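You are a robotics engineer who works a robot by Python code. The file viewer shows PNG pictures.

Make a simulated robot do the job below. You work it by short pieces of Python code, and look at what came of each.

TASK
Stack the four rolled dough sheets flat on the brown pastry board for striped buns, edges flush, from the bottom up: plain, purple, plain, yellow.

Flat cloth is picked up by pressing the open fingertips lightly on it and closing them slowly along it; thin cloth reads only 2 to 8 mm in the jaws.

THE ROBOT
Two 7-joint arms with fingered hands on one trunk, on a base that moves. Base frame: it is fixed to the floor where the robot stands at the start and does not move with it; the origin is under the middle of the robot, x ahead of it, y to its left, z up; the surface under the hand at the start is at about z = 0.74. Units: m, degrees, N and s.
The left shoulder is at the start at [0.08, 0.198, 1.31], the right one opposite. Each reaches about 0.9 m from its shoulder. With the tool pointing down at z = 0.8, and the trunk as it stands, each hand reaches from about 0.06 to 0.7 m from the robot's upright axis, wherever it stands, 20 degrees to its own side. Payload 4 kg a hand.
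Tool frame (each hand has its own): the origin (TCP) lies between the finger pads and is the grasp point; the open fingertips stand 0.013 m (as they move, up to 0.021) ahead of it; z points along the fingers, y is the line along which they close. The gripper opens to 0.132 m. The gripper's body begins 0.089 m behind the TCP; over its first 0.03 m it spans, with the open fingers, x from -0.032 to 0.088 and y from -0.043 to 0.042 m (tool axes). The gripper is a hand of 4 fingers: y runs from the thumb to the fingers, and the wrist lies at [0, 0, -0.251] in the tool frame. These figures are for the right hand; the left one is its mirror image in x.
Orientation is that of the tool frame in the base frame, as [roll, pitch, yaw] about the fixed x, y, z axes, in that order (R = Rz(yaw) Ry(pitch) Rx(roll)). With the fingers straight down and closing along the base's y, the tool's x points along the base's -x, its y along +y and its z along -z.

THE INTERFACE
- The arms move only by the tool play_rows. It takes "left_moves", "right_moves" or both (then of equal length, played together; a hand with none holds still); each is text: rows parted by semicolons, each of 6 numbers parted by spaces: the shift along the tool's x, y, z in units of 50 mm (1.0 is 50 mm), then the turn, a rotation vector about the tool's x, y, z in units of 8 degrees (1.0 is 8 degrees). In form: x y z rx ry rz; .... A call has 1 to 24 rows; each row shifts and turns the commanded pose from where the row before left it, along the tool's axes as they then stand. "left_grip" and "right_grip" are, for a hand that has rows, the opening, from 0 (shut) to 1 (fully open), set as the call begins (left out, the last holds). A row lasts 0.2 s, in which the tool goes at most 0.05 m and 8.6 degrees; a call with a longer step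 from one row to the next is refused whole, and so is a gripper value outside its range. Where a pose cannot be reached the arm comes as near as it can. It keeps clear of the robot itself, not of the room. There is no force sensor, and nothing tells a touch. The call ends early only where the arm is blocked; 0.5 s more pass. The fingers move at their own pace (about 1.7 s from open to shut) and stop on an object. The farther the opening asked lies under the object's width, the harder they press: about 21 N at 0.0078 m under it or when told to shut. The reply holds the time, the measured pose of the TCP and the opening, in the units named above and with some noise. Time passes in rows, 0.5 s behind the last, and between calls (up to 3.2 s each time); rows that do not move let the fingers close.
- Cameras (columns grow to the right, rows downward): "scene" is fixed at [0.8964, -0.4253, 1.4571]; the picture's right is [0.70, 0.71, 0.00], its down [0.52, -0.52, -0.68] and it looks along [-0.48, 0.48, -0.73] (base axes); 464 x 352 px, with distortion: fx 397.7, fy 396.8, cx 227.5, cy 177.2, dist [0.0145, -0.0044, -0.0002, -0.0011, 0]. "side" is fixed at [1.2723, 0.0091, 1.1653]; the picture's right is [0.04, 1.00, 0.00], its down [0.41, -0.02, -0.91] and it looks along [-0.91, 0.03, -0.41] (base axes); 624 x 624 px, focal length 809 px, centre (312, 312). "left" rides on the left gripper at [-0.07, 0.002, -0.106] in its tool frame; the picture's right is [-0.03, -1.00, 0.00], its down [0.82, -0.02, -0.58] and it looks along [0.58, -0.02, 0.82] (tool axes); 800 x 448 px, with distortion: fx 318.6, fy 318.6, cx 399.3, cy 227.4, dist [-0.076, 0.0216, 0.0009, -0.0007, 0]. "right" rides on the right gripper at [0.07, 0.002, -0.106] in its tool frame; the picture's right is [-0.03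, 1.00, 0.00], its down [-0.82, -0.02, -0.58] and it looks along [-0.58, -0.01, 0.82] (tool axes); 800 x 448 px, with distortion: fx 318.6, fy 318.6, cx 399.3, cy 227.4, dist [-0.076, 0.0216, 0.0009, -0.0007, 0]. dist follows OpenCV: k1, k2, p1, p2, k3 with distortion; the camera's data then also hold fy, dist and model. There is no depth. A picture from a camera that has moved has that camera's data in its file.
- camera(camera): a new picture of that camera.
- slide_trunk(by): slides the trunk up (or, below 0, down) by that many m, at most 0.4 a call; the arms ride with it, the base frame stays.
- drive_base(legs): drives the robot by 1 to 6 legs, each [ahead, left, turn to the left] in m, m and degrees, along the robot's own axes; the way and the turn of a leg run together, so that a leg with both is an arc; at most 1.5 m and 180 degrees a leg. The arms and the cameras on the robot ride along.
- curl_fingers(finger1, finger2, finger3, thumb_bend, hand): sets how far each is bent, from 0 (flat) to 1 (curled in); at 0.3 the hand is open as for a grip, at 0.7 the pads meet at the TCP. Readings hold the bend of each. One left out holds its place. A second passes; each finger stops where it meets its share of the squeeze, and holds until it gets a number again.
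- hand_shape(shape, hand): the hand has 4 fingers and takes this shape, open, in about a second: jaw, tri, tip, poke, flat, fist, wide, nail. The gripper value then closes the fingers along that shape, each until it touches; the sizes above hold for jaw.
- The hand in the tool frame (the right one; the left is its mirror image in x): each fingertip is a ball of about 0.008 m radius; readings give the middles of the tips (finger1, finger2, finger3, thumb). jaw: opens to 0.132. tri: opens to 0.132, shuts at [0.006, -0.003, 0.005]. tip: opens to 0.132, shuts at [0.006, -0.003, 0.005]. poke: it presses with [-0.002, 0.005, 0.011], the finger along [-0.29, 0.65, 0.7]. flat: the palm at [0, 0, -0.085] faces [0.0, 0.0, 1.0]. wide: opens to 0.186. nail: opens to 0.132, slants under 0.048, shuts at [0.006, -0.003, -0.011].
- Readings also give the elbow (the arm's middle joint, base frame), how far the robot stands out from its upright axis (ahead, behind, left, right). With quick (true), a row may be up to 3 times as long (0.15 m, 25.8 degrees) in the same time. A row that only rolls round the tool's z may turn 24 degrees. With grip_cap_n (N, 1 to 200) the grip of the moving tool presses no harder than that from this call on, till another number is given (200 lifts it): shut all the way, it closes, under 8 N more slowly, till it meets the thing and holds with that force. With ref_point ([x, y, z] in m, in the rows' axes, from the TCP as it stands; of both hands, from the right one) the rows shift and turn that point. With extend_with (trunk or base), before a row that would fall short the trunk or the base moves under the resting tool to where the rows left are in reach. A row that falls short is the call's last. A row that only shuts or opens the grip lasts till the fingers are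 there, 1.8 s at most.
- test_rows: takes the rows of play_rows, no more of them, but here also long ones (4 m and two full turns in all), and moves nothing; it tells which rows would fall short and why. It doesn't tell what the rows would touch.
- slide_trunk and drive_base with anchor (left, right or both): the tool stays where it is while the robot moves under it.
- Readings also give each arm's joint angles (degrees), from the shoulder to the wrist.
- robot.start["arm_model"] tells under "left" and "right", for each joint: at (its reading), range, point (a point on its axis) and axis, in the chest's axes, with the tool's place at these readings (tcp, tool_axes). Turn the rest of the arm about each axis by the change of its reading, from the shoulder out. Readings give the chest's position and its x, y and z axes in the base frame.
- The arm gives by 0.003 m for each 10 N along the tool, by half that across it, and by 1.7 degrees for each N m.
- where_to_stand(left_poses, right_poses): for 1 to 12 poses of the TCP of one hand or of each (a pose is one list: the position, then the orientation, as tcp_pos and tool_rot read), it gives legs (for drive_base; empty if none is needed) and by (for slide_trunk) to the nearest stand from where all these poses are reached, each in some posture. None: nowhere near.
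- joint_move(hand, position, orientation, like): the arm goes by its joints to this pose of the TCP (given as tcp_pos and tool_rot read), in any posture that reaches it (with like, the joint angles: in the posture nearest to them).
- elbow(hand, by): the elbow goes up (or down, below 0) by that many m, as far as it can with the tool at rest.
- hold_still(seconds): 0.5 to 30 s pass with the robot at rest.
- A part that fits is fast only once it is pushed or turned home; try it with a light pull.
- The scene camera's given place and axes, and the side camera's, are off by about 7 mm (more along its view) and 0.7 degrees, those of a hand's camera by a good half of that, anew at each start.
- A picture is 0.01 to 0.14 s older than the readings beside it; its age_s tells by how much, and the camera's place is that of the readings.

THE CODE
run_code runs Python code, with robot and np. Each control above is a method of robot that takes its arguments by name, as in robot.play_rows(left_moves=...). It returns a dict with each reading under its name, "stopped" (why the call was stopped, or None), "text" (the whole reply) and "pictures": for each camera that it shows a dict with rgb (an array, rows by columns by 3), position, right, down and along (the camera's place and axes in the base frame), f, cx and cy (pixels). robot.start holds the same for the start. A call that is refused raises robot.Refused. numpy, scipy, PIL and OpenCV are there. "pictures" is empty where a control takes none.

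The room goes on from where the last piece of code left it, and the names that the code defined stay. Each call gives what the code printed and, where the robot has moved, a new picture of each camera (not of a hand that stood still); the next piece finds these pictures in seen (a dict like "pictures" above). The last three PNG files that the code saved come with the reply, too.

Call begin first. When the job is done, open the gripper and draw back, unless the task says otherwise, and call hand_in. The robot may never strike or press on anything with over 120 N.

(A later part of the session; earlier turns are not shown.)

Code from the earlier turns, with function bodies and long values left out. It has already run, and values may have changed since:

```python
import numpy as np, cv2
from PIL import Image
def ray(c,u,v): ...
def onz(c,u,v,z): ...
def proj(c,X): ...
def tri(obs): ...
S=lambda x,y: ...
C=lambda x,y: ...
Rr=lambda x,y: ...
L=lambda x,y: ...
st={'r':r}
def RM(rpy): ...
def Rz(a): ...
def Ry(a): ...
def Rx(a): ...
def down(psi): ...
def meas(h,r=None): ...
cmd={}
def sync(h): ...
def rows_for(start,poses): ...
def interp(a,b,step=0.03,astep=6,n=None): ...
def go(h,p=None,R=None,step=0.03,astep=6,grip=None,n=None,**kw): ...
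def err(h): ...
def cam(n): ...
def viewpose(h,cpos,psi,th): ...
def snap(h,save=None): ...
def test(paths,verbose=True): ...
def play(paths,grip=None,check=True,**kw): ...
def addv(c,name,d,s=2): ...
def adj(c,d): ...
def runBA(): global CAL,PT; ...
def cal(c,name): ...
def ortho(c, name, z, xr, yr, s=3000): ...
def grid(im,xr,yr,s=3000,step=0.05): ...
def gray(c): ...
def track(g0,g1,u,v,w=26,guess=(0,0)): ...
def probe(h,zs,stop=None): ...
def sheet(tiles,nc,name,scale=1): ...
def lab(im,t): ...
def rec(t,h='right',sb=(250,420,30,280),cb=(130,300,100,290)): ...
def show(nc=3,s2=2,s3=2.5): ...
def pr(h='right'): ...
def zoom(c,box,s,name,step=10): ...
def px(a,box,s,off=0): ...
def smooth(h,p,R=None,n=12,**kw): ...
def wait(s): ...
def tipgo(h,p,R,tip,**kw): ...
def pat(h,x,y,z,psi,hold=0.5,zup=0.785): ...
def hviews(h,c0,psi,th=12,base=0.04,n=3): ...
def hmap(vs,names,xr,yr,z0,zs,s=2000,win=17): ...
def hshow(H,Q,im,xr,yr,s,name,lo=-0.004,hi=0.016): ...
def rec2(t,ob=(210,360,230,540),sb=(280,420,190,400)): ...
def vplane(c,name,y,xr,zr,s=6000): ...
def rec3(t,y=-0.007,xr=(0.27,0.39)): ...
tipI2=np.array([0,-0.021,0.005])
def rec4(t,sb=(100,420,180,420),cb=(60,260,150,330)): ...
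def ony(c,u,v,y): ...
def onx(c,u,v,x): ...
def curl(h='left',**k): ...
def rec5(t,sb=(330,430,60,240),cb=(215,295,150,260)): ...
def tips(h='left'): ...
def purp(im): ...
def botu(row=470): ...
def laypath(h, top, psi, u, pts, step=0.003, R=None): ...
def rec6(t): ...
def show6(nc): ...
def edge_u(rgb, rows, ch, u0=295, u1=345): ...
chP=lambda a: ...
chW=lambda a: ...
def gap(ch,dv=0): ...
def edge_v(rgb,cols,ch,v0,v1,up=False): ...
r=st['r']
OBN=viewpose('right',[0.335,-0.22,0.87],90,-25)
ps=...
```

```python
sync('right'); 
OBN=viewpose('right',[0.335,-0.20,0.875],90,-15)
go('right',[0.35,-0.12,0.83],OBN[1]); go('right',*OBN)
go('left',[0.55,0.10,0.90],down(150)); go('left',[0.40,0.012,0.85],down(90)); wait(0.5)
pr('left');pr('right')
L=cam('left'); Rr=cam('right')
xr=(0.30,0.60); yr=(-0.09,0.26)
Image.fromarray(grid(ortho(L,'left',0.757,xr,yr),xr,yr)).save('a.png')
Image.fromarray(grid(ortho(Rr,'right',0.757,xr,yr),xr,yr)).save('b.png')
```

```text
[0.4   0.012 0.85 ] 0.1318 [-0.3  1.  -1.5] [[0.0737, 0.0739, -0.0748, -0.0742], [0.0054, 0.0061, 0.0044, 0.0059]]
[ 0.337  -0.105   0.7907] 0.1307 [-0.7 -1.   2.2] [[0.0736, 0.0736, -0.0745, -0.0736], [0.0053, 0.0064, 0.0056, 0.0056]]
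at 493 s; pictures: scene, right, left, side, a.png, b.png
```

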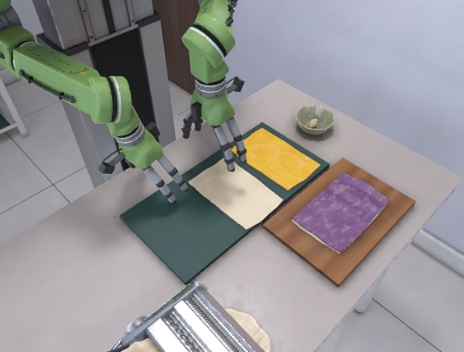

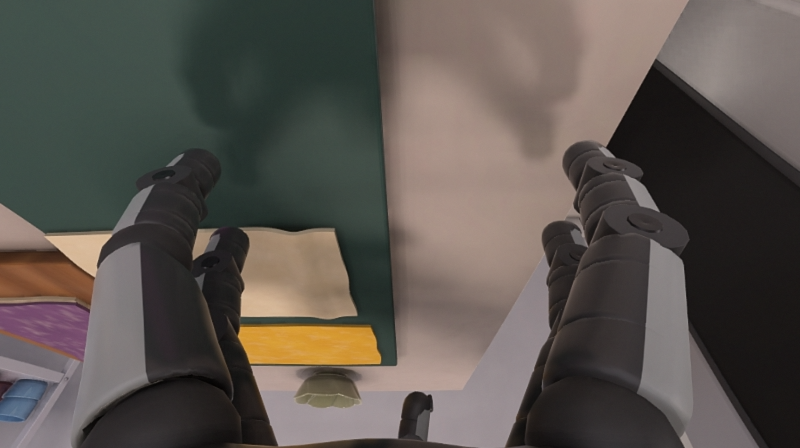

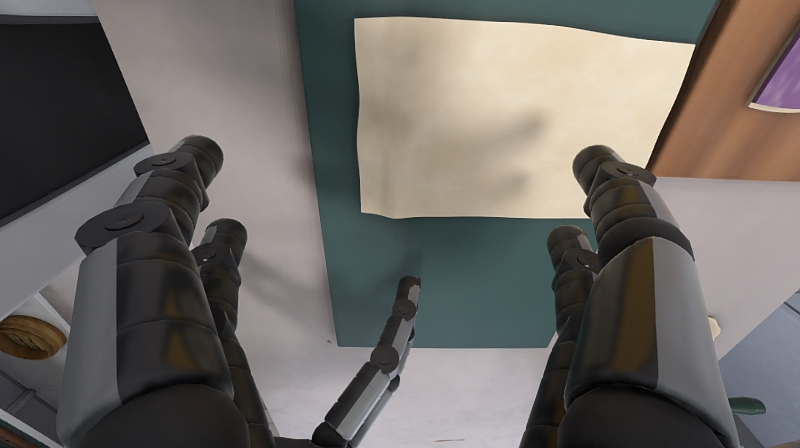

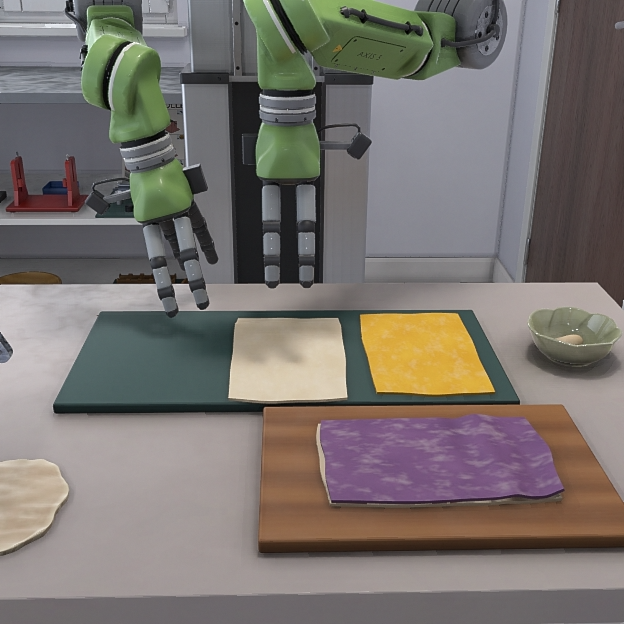

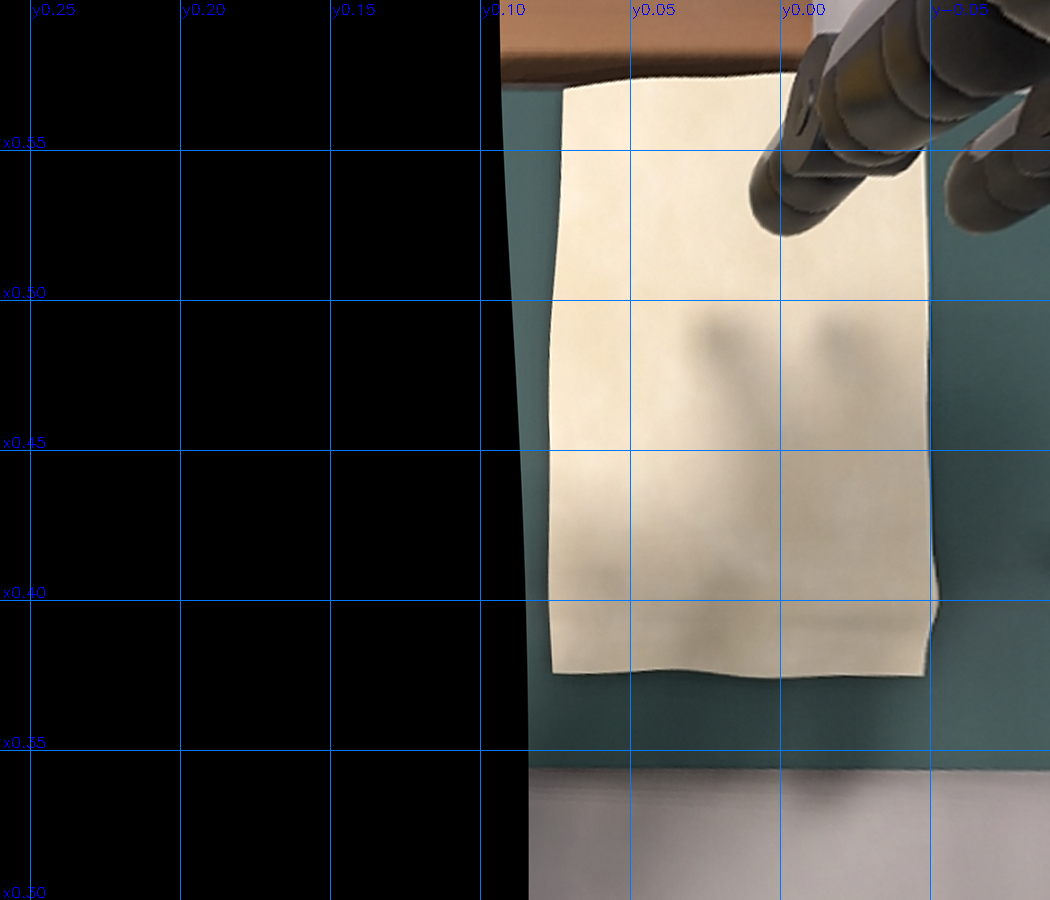

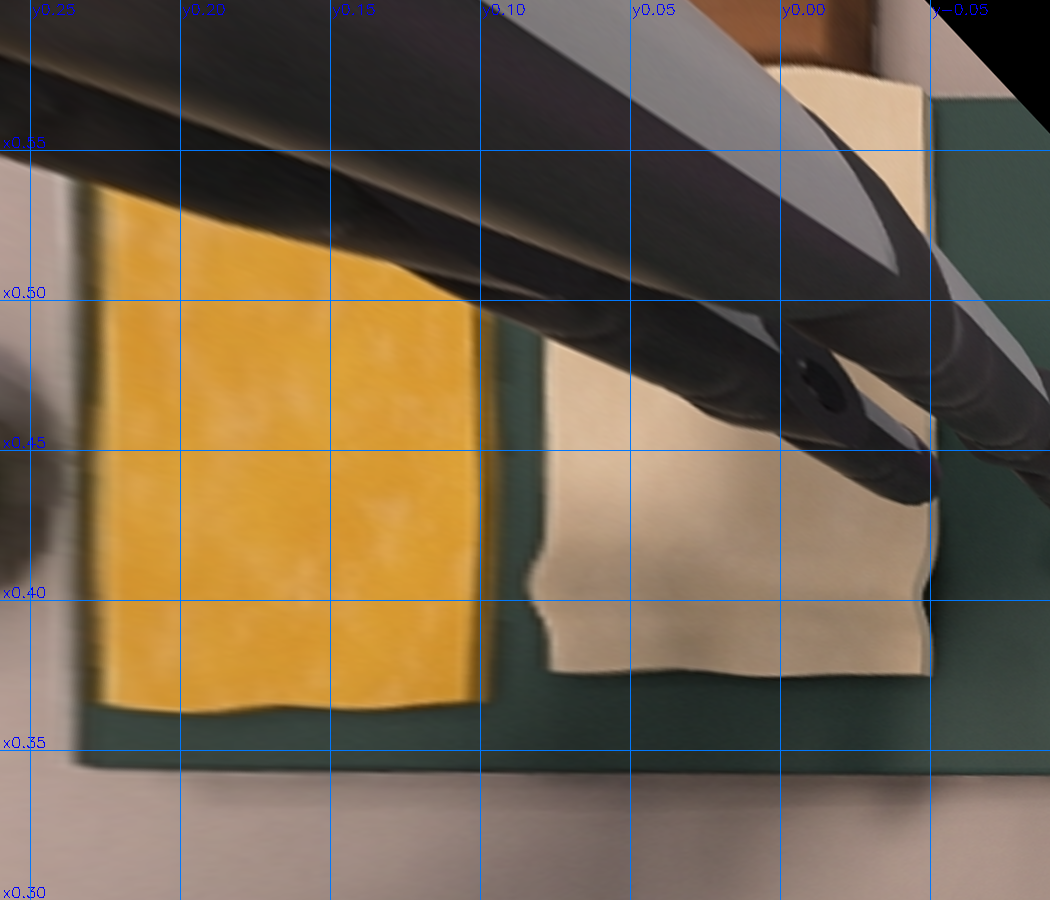

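```python
curl(finger1=0.62,finger2=0.62,finger3=0.62,thumb_bend=0.62); pr('left')
YC=0.0135
Rd=down(90)@Rx(-8)
tipgo('left',[0.404,YC,0.785],Rd,tipI2); wait(0.5); print(tips()); print(err('left'))
rec3('hover',YC,(0.30,0.43))
tipgo('left',[0.404,YC,0.768],Rd,tipI2,step=0.006)
tipgo('left',[0.404,YC,0.7630],Rd,tipI2,step=0.002); wait(0.3); print(tips()); pr('left')
rec3('press',YC,(0.30,0.43))
tipgo('left',[0.385,YC,0.7630],Rd,tipI2,step=0.004); print(tips()); pr('left')
rec3('drag',YC,(0.30,0.43))
show(3,1,3)
```

```text
[0.4   0.012 0.85 ] 0.0955 [-0.2  0.9 -1.5] [[0.0572, 0.0594, -0.0593, -0.0531], [0.0095, 0.0086, 0.0087, 0.0119]]
[[ 0.351   0.0323  0.7847]
 [ 0.3492 -0.0037  0.7854]
 [ 0.4184 -0.0034  0.7753]
 [ 0.4168  0.0321  0.7767]]
(array([ 1.6,  0.7, -1.6]), array([0.1, 0.1, 0. ]))
Traceback (most recent call last):
  File "code79", line 7, in <module>
    tipgo('left',[0.404,YC,0.7630],Rd,tipI2,step=0.002); wait(0.3); print(tips()); pr('left')
                                                         ~~~~^^^^^
  File "code24", line 8, in wait
    def wait(s): st['r']=robot.hold_still(seconds=s)
                         ~~~~~~~~~~~~~~~~^^^^^^^^^^^
Refused: 0.3 is not a number from 0.5 to 30
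at 498 s; pictures: scene, left, side
```

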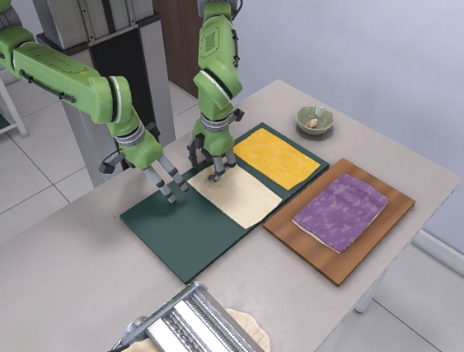

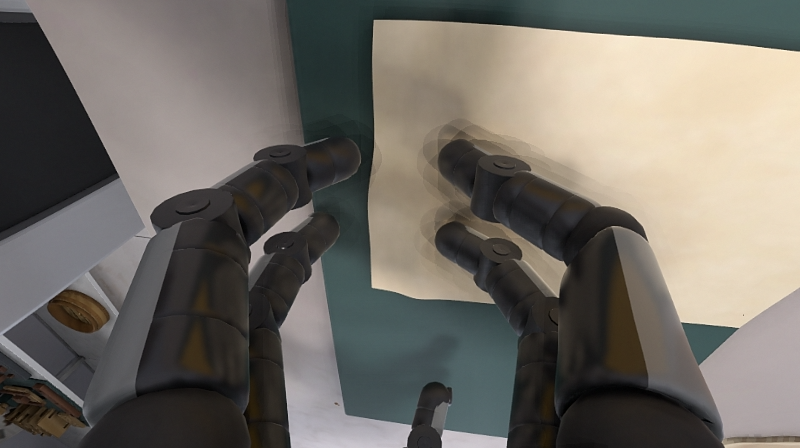

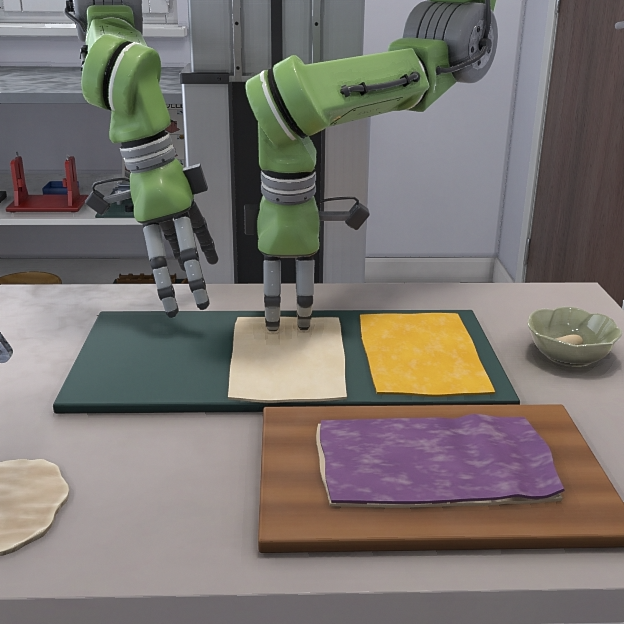

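```python
r=st['r']; print(r['left_bend'],r['left_fingertips']); print(tips()); print(err('left'))
wait(0.5); r=st['r']; print(r['left_bend'],r['left_fingertips']); print(tips()); print(err('left'))
rec3('press',YC,(0.30,0.43)); show(2,1,3)
```

```text
[0.61, 0.53, 0.6, 0.61] [[-0.0183, 0.0218, 0.0062], [0.0184, 0.0343, 0.0114], [0.0179, -0.0235, 0.0061], [-0.0177, -0.0211, 0.0051]]
[[ 0.3633  0.0304  0.7679]
 [ 0.3504 -0.0064  0.7645]
 [ 0.4084 -0.0056  0.762 ]
 [ 0.4059  0.03    0.7633]]
(array([ 1.9, -1.3,  0.3]), array([-0.1, -0.3,  0.3]))
[0.62, 0.53, 0.61, 0.61] [[-0.018, 0.022, 0.0044], [0.0184, 0.0343, 0.0114], [0.0184, -0.0234, 0.0052], [-0.0177, -0.0211, 0.0051]]
[[ 0.3632  0.0301  0.7695]
 [ 0.3503 -0.0063  0.7643]
 [ 0.4083 -0.0061  0.7628]
 [ 0.4059  0.03    0.7631]]
(array([ 1.8, -1.3,  0.1]), array([-0.1, -0.4,  0.2]))
at 498 s; pictures: scene, side, a.png, b.png, c.png
```

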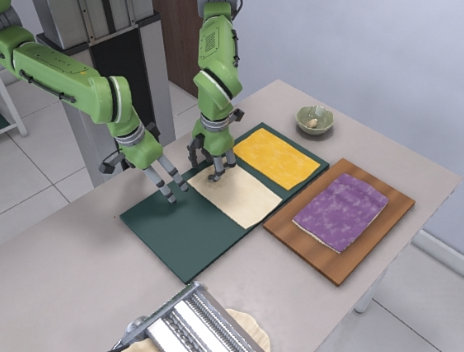

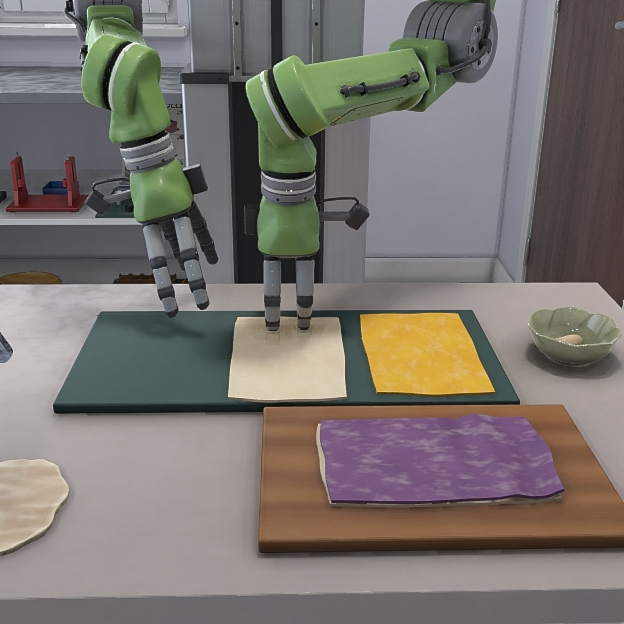

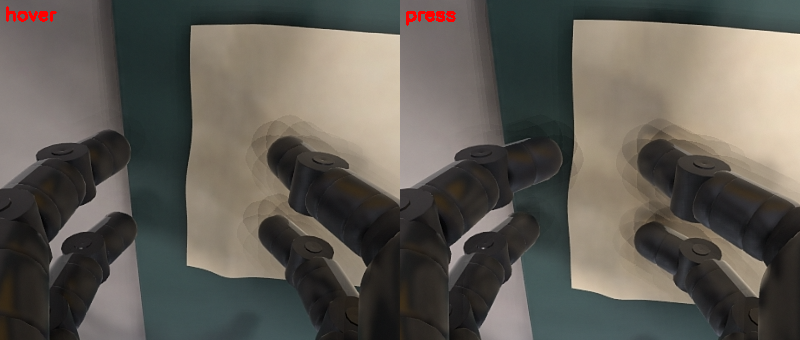

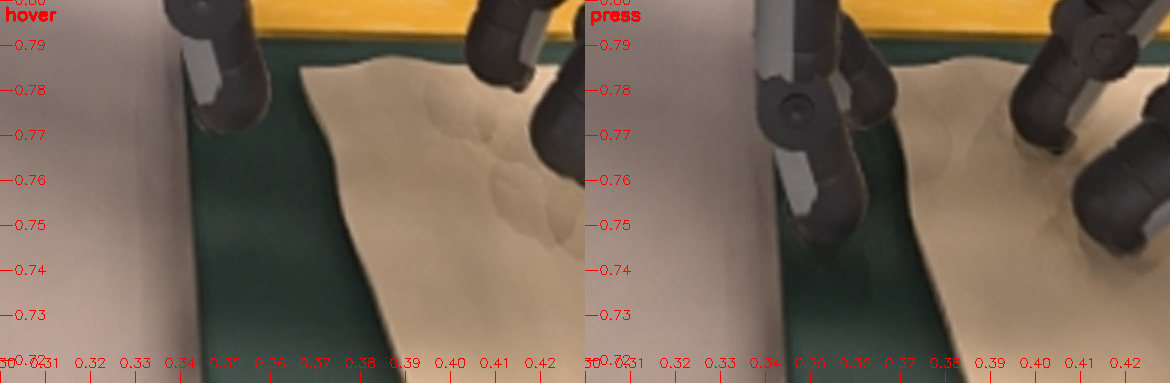

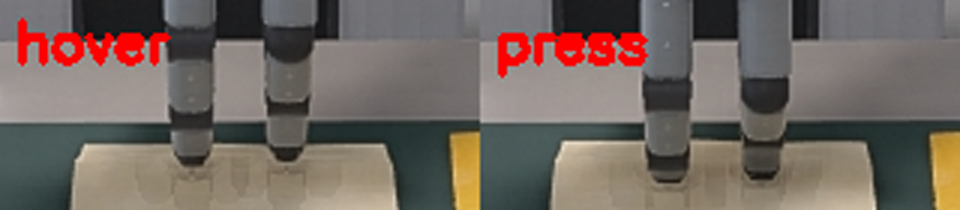

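```python
tipgo('left',[0.401,YC+0.001,0.775],Rd,tipI2,step=0.006)
curl(finger1=0.62,finger2=0.62,finger3=0.62,thumb_bend=0.62); wait(0.5); print(st['r']['left_bend']); pr('left'); print(tips())
if max(abs(np.array(st['r']['left_bend'])-0.62))<0.015:
    tipgo('left',[0.401,YC+0.001,0.7630],Rd,tipI2,step=0.003); print(tips()); pr('left')
    rec3('press',YC,(0.30,0.43))
    tipgo('left',[0.383,YC+0.001,0.7630],Rd,tipI2,step=0.004); print(tips()); pr('left')
    rec3('drag',YC,(0.30,0.43))
    show(2,1,3)
```

```text
[0.62, 0.53, 0.62, 0.61]
[0.3809 0.0145 0.7829] 0.0282 [-0.4 -1.3 -1.5] [[0.022, 0.0343, -0.0209, -0.0211], [0.0044, 0.0114, 0.0054, 0.0051]]
[[ 0.358   0.0311  0.7801]
 [ 0.345  -0.0053  0.7749]
 [ 0.4005 -0.0048  0.7731]
 [ 0.4006  0.031   0.7734]]
at 501 s; pictures: scene, left, side
```

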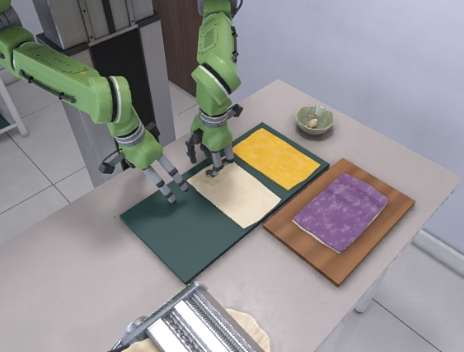

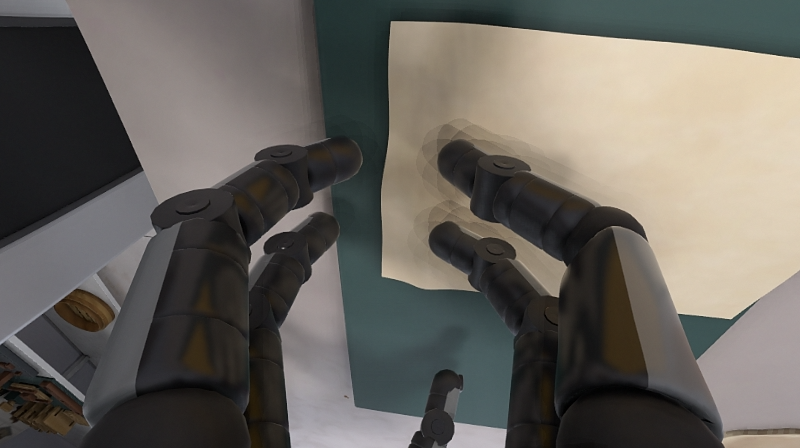

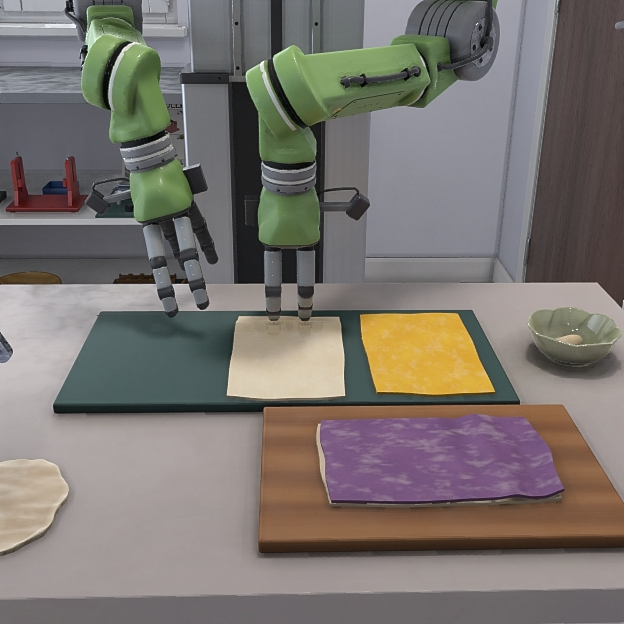

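```python
tipgo('left',[0.401,YC+0.001,0.785],Rd,tipI2,step=0.006)
curl(finger2=0.50); print(st['r']['left_bend'])
curl(finger2=0.62); wait(0.5); print(st['r']['left_bend']); pr('left'); print(tips())
print(st['r']['text'])
L=cam('left'); xr=(0.30,0.60); yr=(-0.09,0.12)
Image.fromarray(grid(ortho(L,'left',0.757,xr,yr),xr,yr)).save('a.png')
```

```text
[0.62, 0.51, 0.62, 0.61]
[0.62, 0.62, 0.62, 0.61]
[0.3809 0.0145 0.7929] 0.0281 [-1.2 -0.5 -2. ] [[0.022, 0.0223, -0.0209, -0.0211], [0.0044, 0.0043, 0.0054, 0.0051]]
[[ 0.3572  0.0319  0.7896]
 [ 0.3571 -0.0042  0.7897]
 [ 0.3997 -0.004   0.7826]
 [ 0.3998  0.0318  0.7829]]
t: 504.4
left_tcp_pos: [0.3797, 0.014, 0.7909]
left_tool_rot: [172.0, 0.1, -89.8]
left_grip_width: 0.0281
left_shape: fingers
left_bend: [0.62, 0.62, 0.62, 0.61]
left_fingertips: [[-0.018, 0.022, 0.0044], [0.0181, 0.0223, 0.0043], [0.0181, -0.0209, 0.0054], [-0.0177, -0.0211, 0.0051]]
left_joint angles: [-43.7, -33.2, 38.3, 86.9, 144.0, 121.1, 2.8]
left_elbow: [0.1939, 0.2251, 1.0638]
right_tcp_pos: [0.3363, -0.1061, 0.7928]
right_tool_rot: [-179.9, 15.2, -90.0]
right_grip_width: 0.1307
right_shape: jaw
right_bend: [0.3, 0.3, 0.3, 0.31]
right_fingertips: [[0.0179, 0.0736, 0.0053], [-0.0178, 0.0736, 0.0064], [-0.0181, -0.0745, 0.0056], [0.0185, -0.0736, 0.0056]]
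right_joint angles: [-13.1, -43.8, 7.9, 122.0, 164.3, 99.5, -19.1]
right_elbow: [0.0419, -0.2399, 1.0924]
trunk travel left (down, up): [-0.78, 0.06]
robot x, y, heading: [0.143, -0.0009, 0.0]
stands out: [0.326, 0.275, 0.345, 0.296]
chest position: [0.1425, 0.001, 1.3689]
chest axes: [[1.0, -0.0013, -0.0001], [0.0013, 1.0, 0.0003], [0.0001, -0.0003, 1.0]]
at 504 s; pictures: scene, left, side, a.png
```

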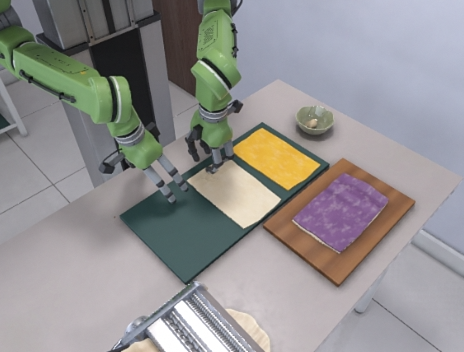

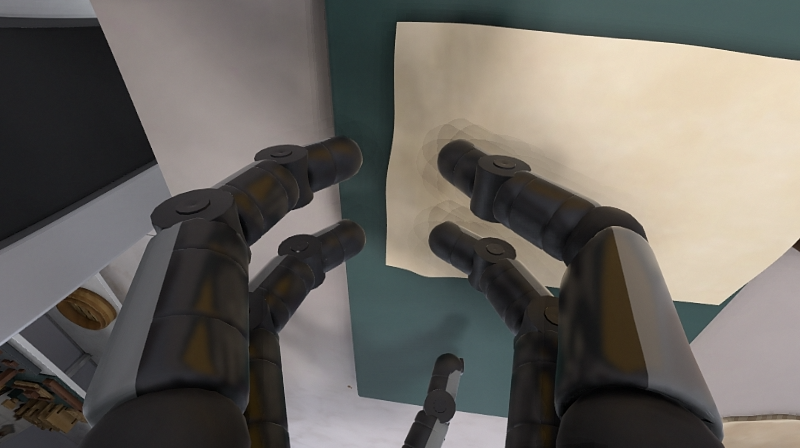

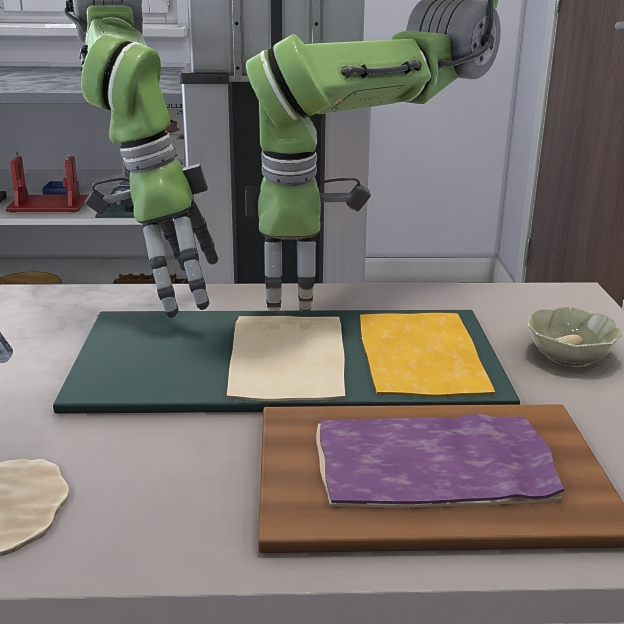

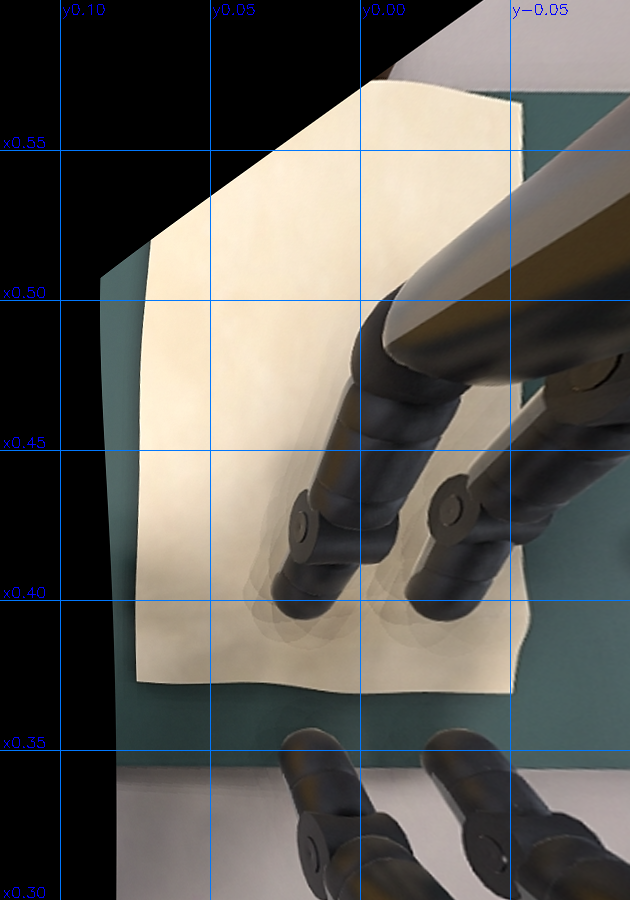

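```python
YC=0.012
tipgo('left',[0.399,YC,0.770],Rd,tipI2,step=0.006)
tipgo('left',[0.399,YC,0.7630],Rd,tipI2,step=0.003); print(tips()); pr('left')
rec3('press',YC,(0.30,0.43))
tipgo('left',[0.380,YC,0.7630],Rd,tipI2,step=0.004); print(tips()); pr('left')
rec3('drag',YC,(0.30,0.43))
tipgo('left',[0.364,YC,0.7630],Rd,tipI2,step=0.004); print(tips()); pr('left')
rec3('drag2',YC,(0.30,0.43))
show(3,1,3)
```

```text
[[ 0.3563  0.0296  0.7695]
 [ 0.3562 -0.0065  0.7697]
 [ 0.399  -0.007   0.7633]
 [ 0.399   0.0295  0.763 ]]
[0.3789 0.012  0.7709] 0.0279 [-0.1 -0.3  0. ] [[0.022, 0.0223, -0.021, -0.0211], [0.0044, 0.0043, 0.0048, 0.0051]]
[[ 0.3387  0.0307  0.7708]
 [ 0.3385 -0.0054  0.771 ]
 [ 0.3821 -0.0058  0.7638]
 [ 0.3818  0.0302  0.7639]]
[0.3599 0.012  0.7709] 0.0287 [1.2 0.7 1.3] [[0.022, 0.0223, -0.0219, -0.0217], [0.0044, 0.0043, 0.0055, 0.0054]]
[[ 0.3221  0.0296  0.77  ]
 [ 0.3219 -0.0065  0.77  ]
 [ 0.3655 -0.0068  0.7628]
 [ 0.3652  0.0292  0.763 ]]
[0.3439 0.012  0.7709] 0.0287 [ 0.6 -0.4  0.4] [[0.022, 0.0223, -0.0219, -0.0217], [0.0044, 0.0043, 0.0055, 0.0054]]
at 509 s; pictures: scene, left, side, a.png, b.png, c.png
```

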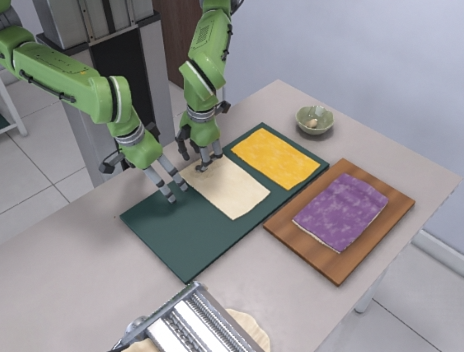

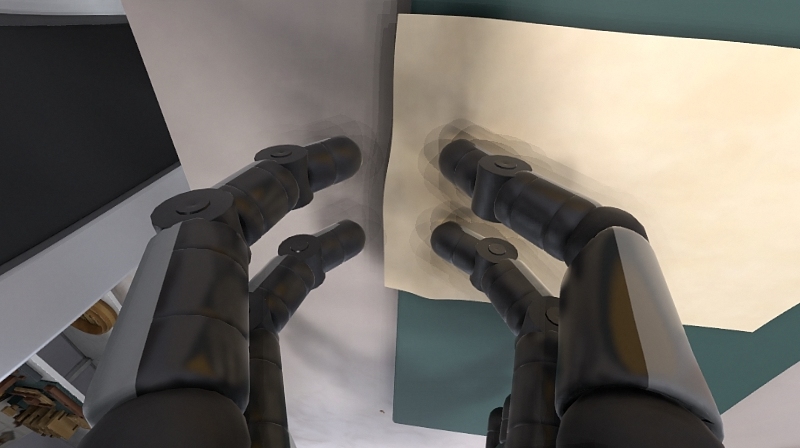

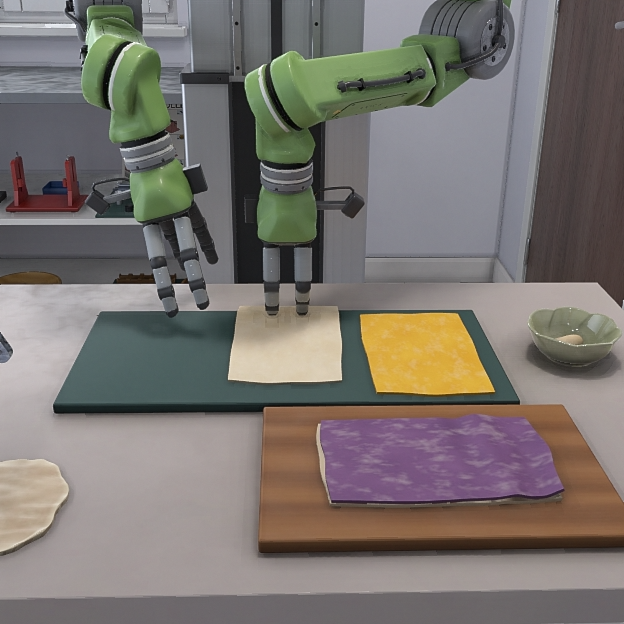

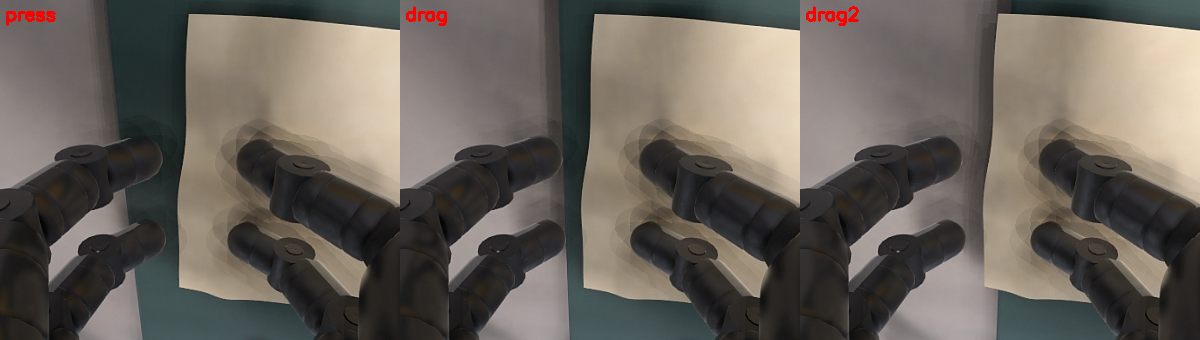

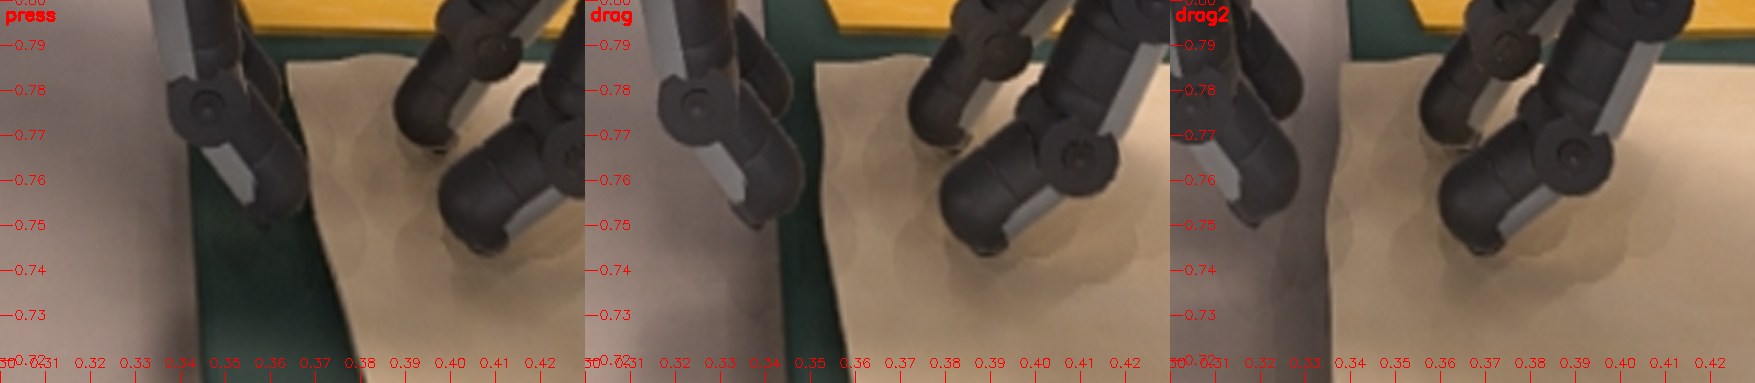

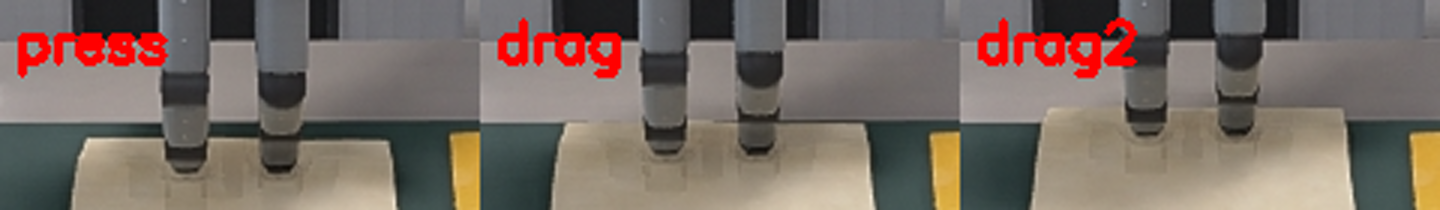

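```python
tipgo('left',[0.359,YC,0.7630],Rd,tipI2,step=0.003); rec3('drag3',YC,(0.30,0.40))
def pivot(h,p,psi,a0,a1,tip,n=6,**kw):
    ps=[]
    for a in np.linspace(a0,a1,n+1)[1:]:
        R_=down(psi)@Rx(a); ps.append((np.array(p)-R_@tip,R_))
    return play({h:ps},**kw)
pivot('left',[0.359,YC,0.7630],90,-8,4,tipI2,n=4); print(tips()); rec3('t4',YC,(0.30,0.40))
pivot('left',[0.359,YC,0.7630],90,4,12.5,tipI2,n=4); print(tips()); pr('left'); rec3('t12',YC,(0.30,0.40))
show(3,1.4,3)
```

```text
[[ 0.3155  0.0305  0.76  ]
 [ 0.3154 -0.0056  0.7601]
 [ 0.3587 -0.0049  0.7629]
 [ 0.358   0.0312  0.7631]]
[[ 0.3169  0.0295  0.7548]
 [ 0.3167 -0.0066  0.7549]
 [ 0.358  -0.0068  0.7635]
 [ 0.3585  0.0301  0.7638]]
[0.3374 0.012  0.7633] 0.0279 [ 0.1 -0.4  0.6] [[0.022, 0.0223, -0.0199, -0.0206], [0.0044, 0.0043, 0.0048, 0.0046]]
at 512 s; pictures: scene, left, side, a.png, b.png, c.png
```

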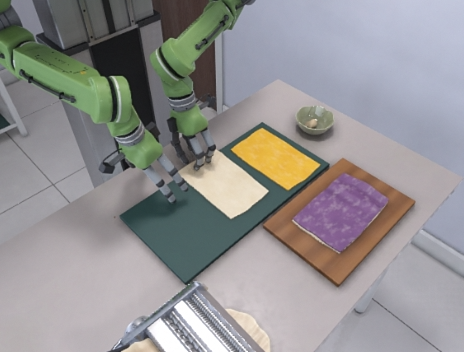

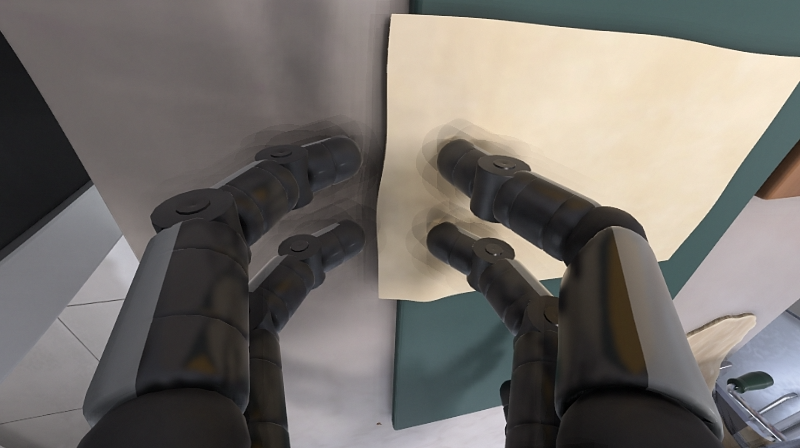

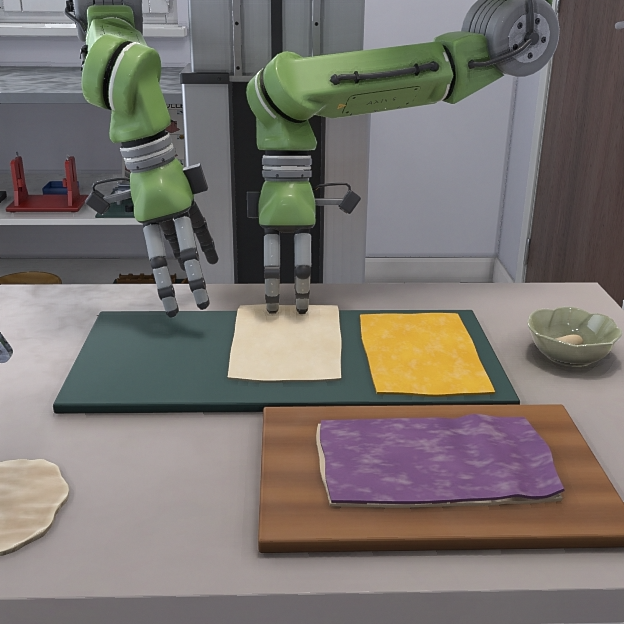

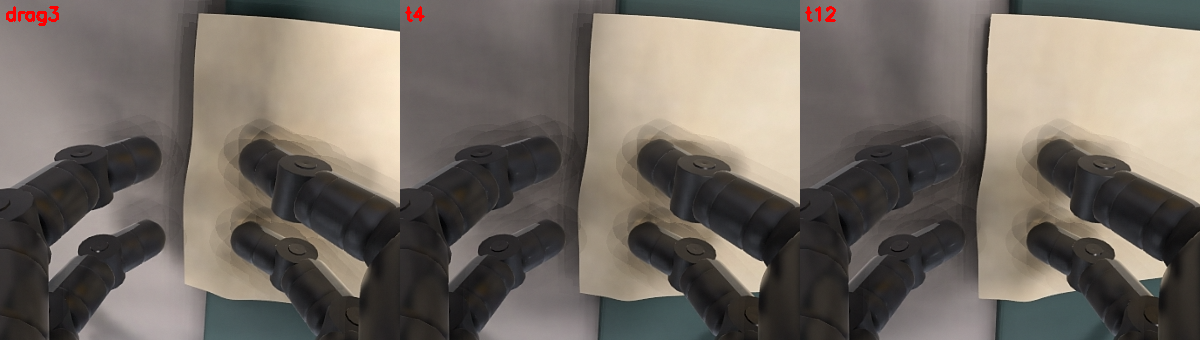

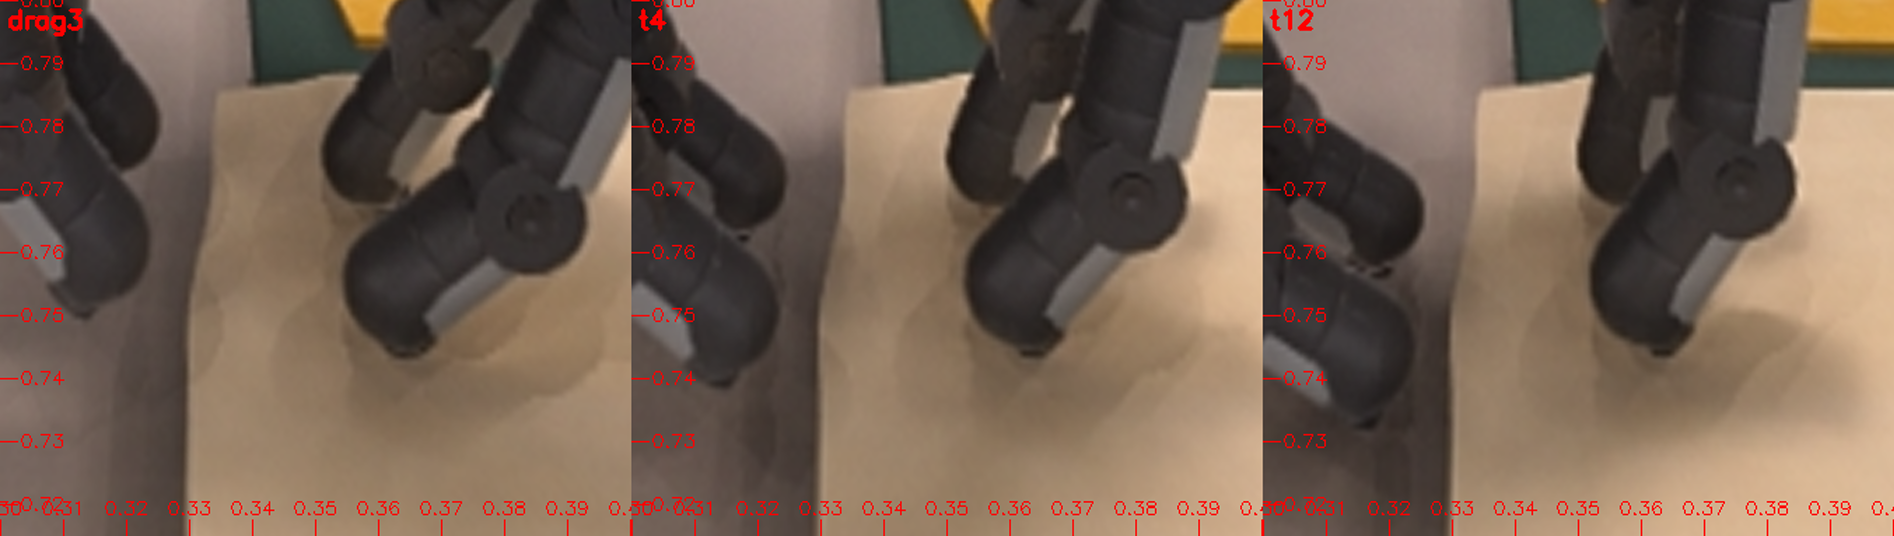

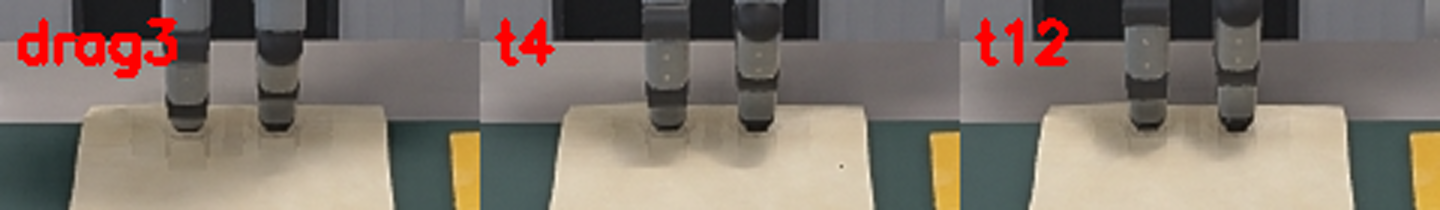

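```python
S=cam('side'); Rr=cam('right'); L=cam('left')
def edge_z(S,us,x,v0=295,v1=325,ch=lambda a:a[...,0]-a[...,2]):
    out=[]
    for u in us:
        m=ch(S['rgb'][v0:v1,u-1:u+2].astype(np.float32)).mean(1); lo=np.median(m[:4]); hi=np.median(m[-5:]); th=(lo+hi)/2
        i=np.argmax(m>th); v=v0+i-1+(th-m[i-1])/(m[i]-m[i-1]); out.append(np.r_[onx(cal(S,'side'),u,v,x),v])
    return np.array(out).round(4)
print(edge_z(S,[243,255,287,318,333],0.3315))
zoom(S,(220,290,360,330),10,'a.png')
zoom(Rr,(350,200,450,340),6,'b.png')
for y in (-0.04,-0.006,0.03,0.07): print(y,proj(cal(Rr,'right'),[[0.3315,y,0.757]]).round(1),proj(cal(L,'left'),[[0.3315,y,0.757],[0.3315,y,0.752]]).round(1))
```

```text
[[ 3.315000e-01 -4.330000e-02  7.570000e-01  3.050652e+02]
 [ 3.315000e-01 -2.810000e-02  7.578000e-01  3.044091e+02]
 [ 3.315000e-01  1.260000e-02  7.564000e-01  3.051932e+02]
 [ 3.315000e-01  5.220000e-02  7.571000e-01  3.044167e+02]
 [ 3.315000e-01  7.140000e-02  7.561000e-01  3.050185e+02]]
-0.04 [[405.  236.8]] [[381.8 285.8]
 [380.1 278.9]]
-0.006 [[405.2 266. ]] [[381.2 231.4]
 [379.3 225. ]]
0.03 [[405.4 290.4]] [[380.4 154.3]
 [378.3 149.4]]
0.07 [[405.6 311.7]] [[379.5  34.1]
 [376.9  32.9]]
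at 512 s; pictures: a.png, b.png
```

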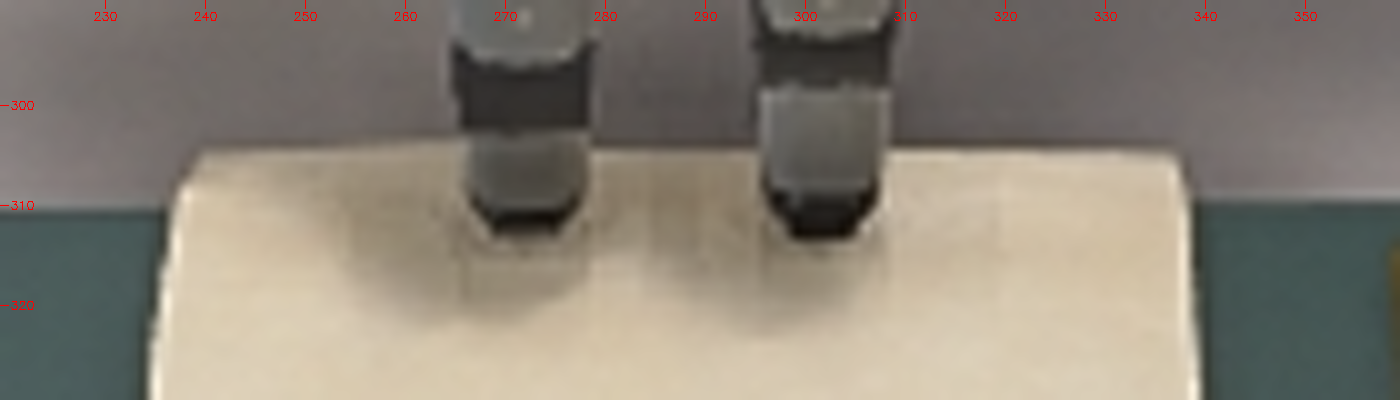

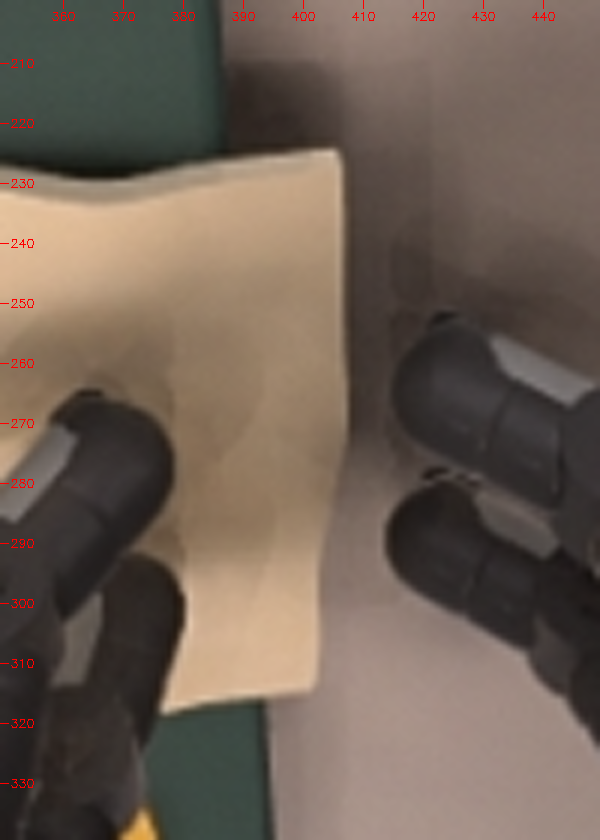

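```python
Rs=down(90)@Rx(12)
tipgo('left',[0.3625,YC,0.7620],Rs,tipI2,step=0.001); print(tips()); pr('left'); rec3('push',YC,(0.30,0.40))
S=cam('side'); Rr=cam('right')
def edge_x(Rr,ys,z,x0=0.326,x1=0.343,ch=lambda a:a[...,0]-a[...,2]):
    out=[]
    for y in ys:
        xs=np.arange(x0,x1,0.0002); uv=proj(cal(Rr,'right'),np.c_[xs,np.full_like(xs,y),np.full_like(xs,z)]).astype(np.float32)
        m=ch(cv2.remap(np.ascontiguousarray(Rr['rgb']),uv[None,:,0],uv[None,:,1],cv2.INTER_LINEAR).astype(np.float32))[0]
        th=(m.min()+np.median(m[-10:]))/2; i=len(m)-1-np.argmax(m[::-1]<th); out.append(xs[i])
    return np.array(out).round(4)
ys=[-0.043,-0.028,0.012,0.052,0.07]; xe=edge_x(Rr,ys,0.758); print(xe)
for u,x in zip([243,255,287,318,333],xe): print(edge_z(S,[u],x)[0].tolist())
show(1,2,6)
```

```text
[[ 0.3189  0.0301  0.7552]
 [ 0.3187 -0.006   0.7554]
 [ 0.3574 -0.0056  0.7641]
 [ 0.3605  0.0307  0.7642]]
[0.3409 0.012  0.7625] 0.0278 [-1.4  0.2  1.8] [[0.022, 0.0223, -0.0174, -0.0206], [0.0044, 0.0043, 0.0041, 0.0046]]
[0.3304 0.3302 0.3318 0.334  0.3348]
[0.3304, -0.0434, 0.7567, 304.9286]
[0.3302, -0.0281, 0.7571, 304.5109]
[0.3318, 0.0126, 0.7565, 305.1667]
[0.334, 0.0521, 0.7582, 304.4214]
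[0.3348, 0.0712, 0.7578, 304.8468]
at 513 s; pictures: scene, side, a.png, b.png, c.png
```

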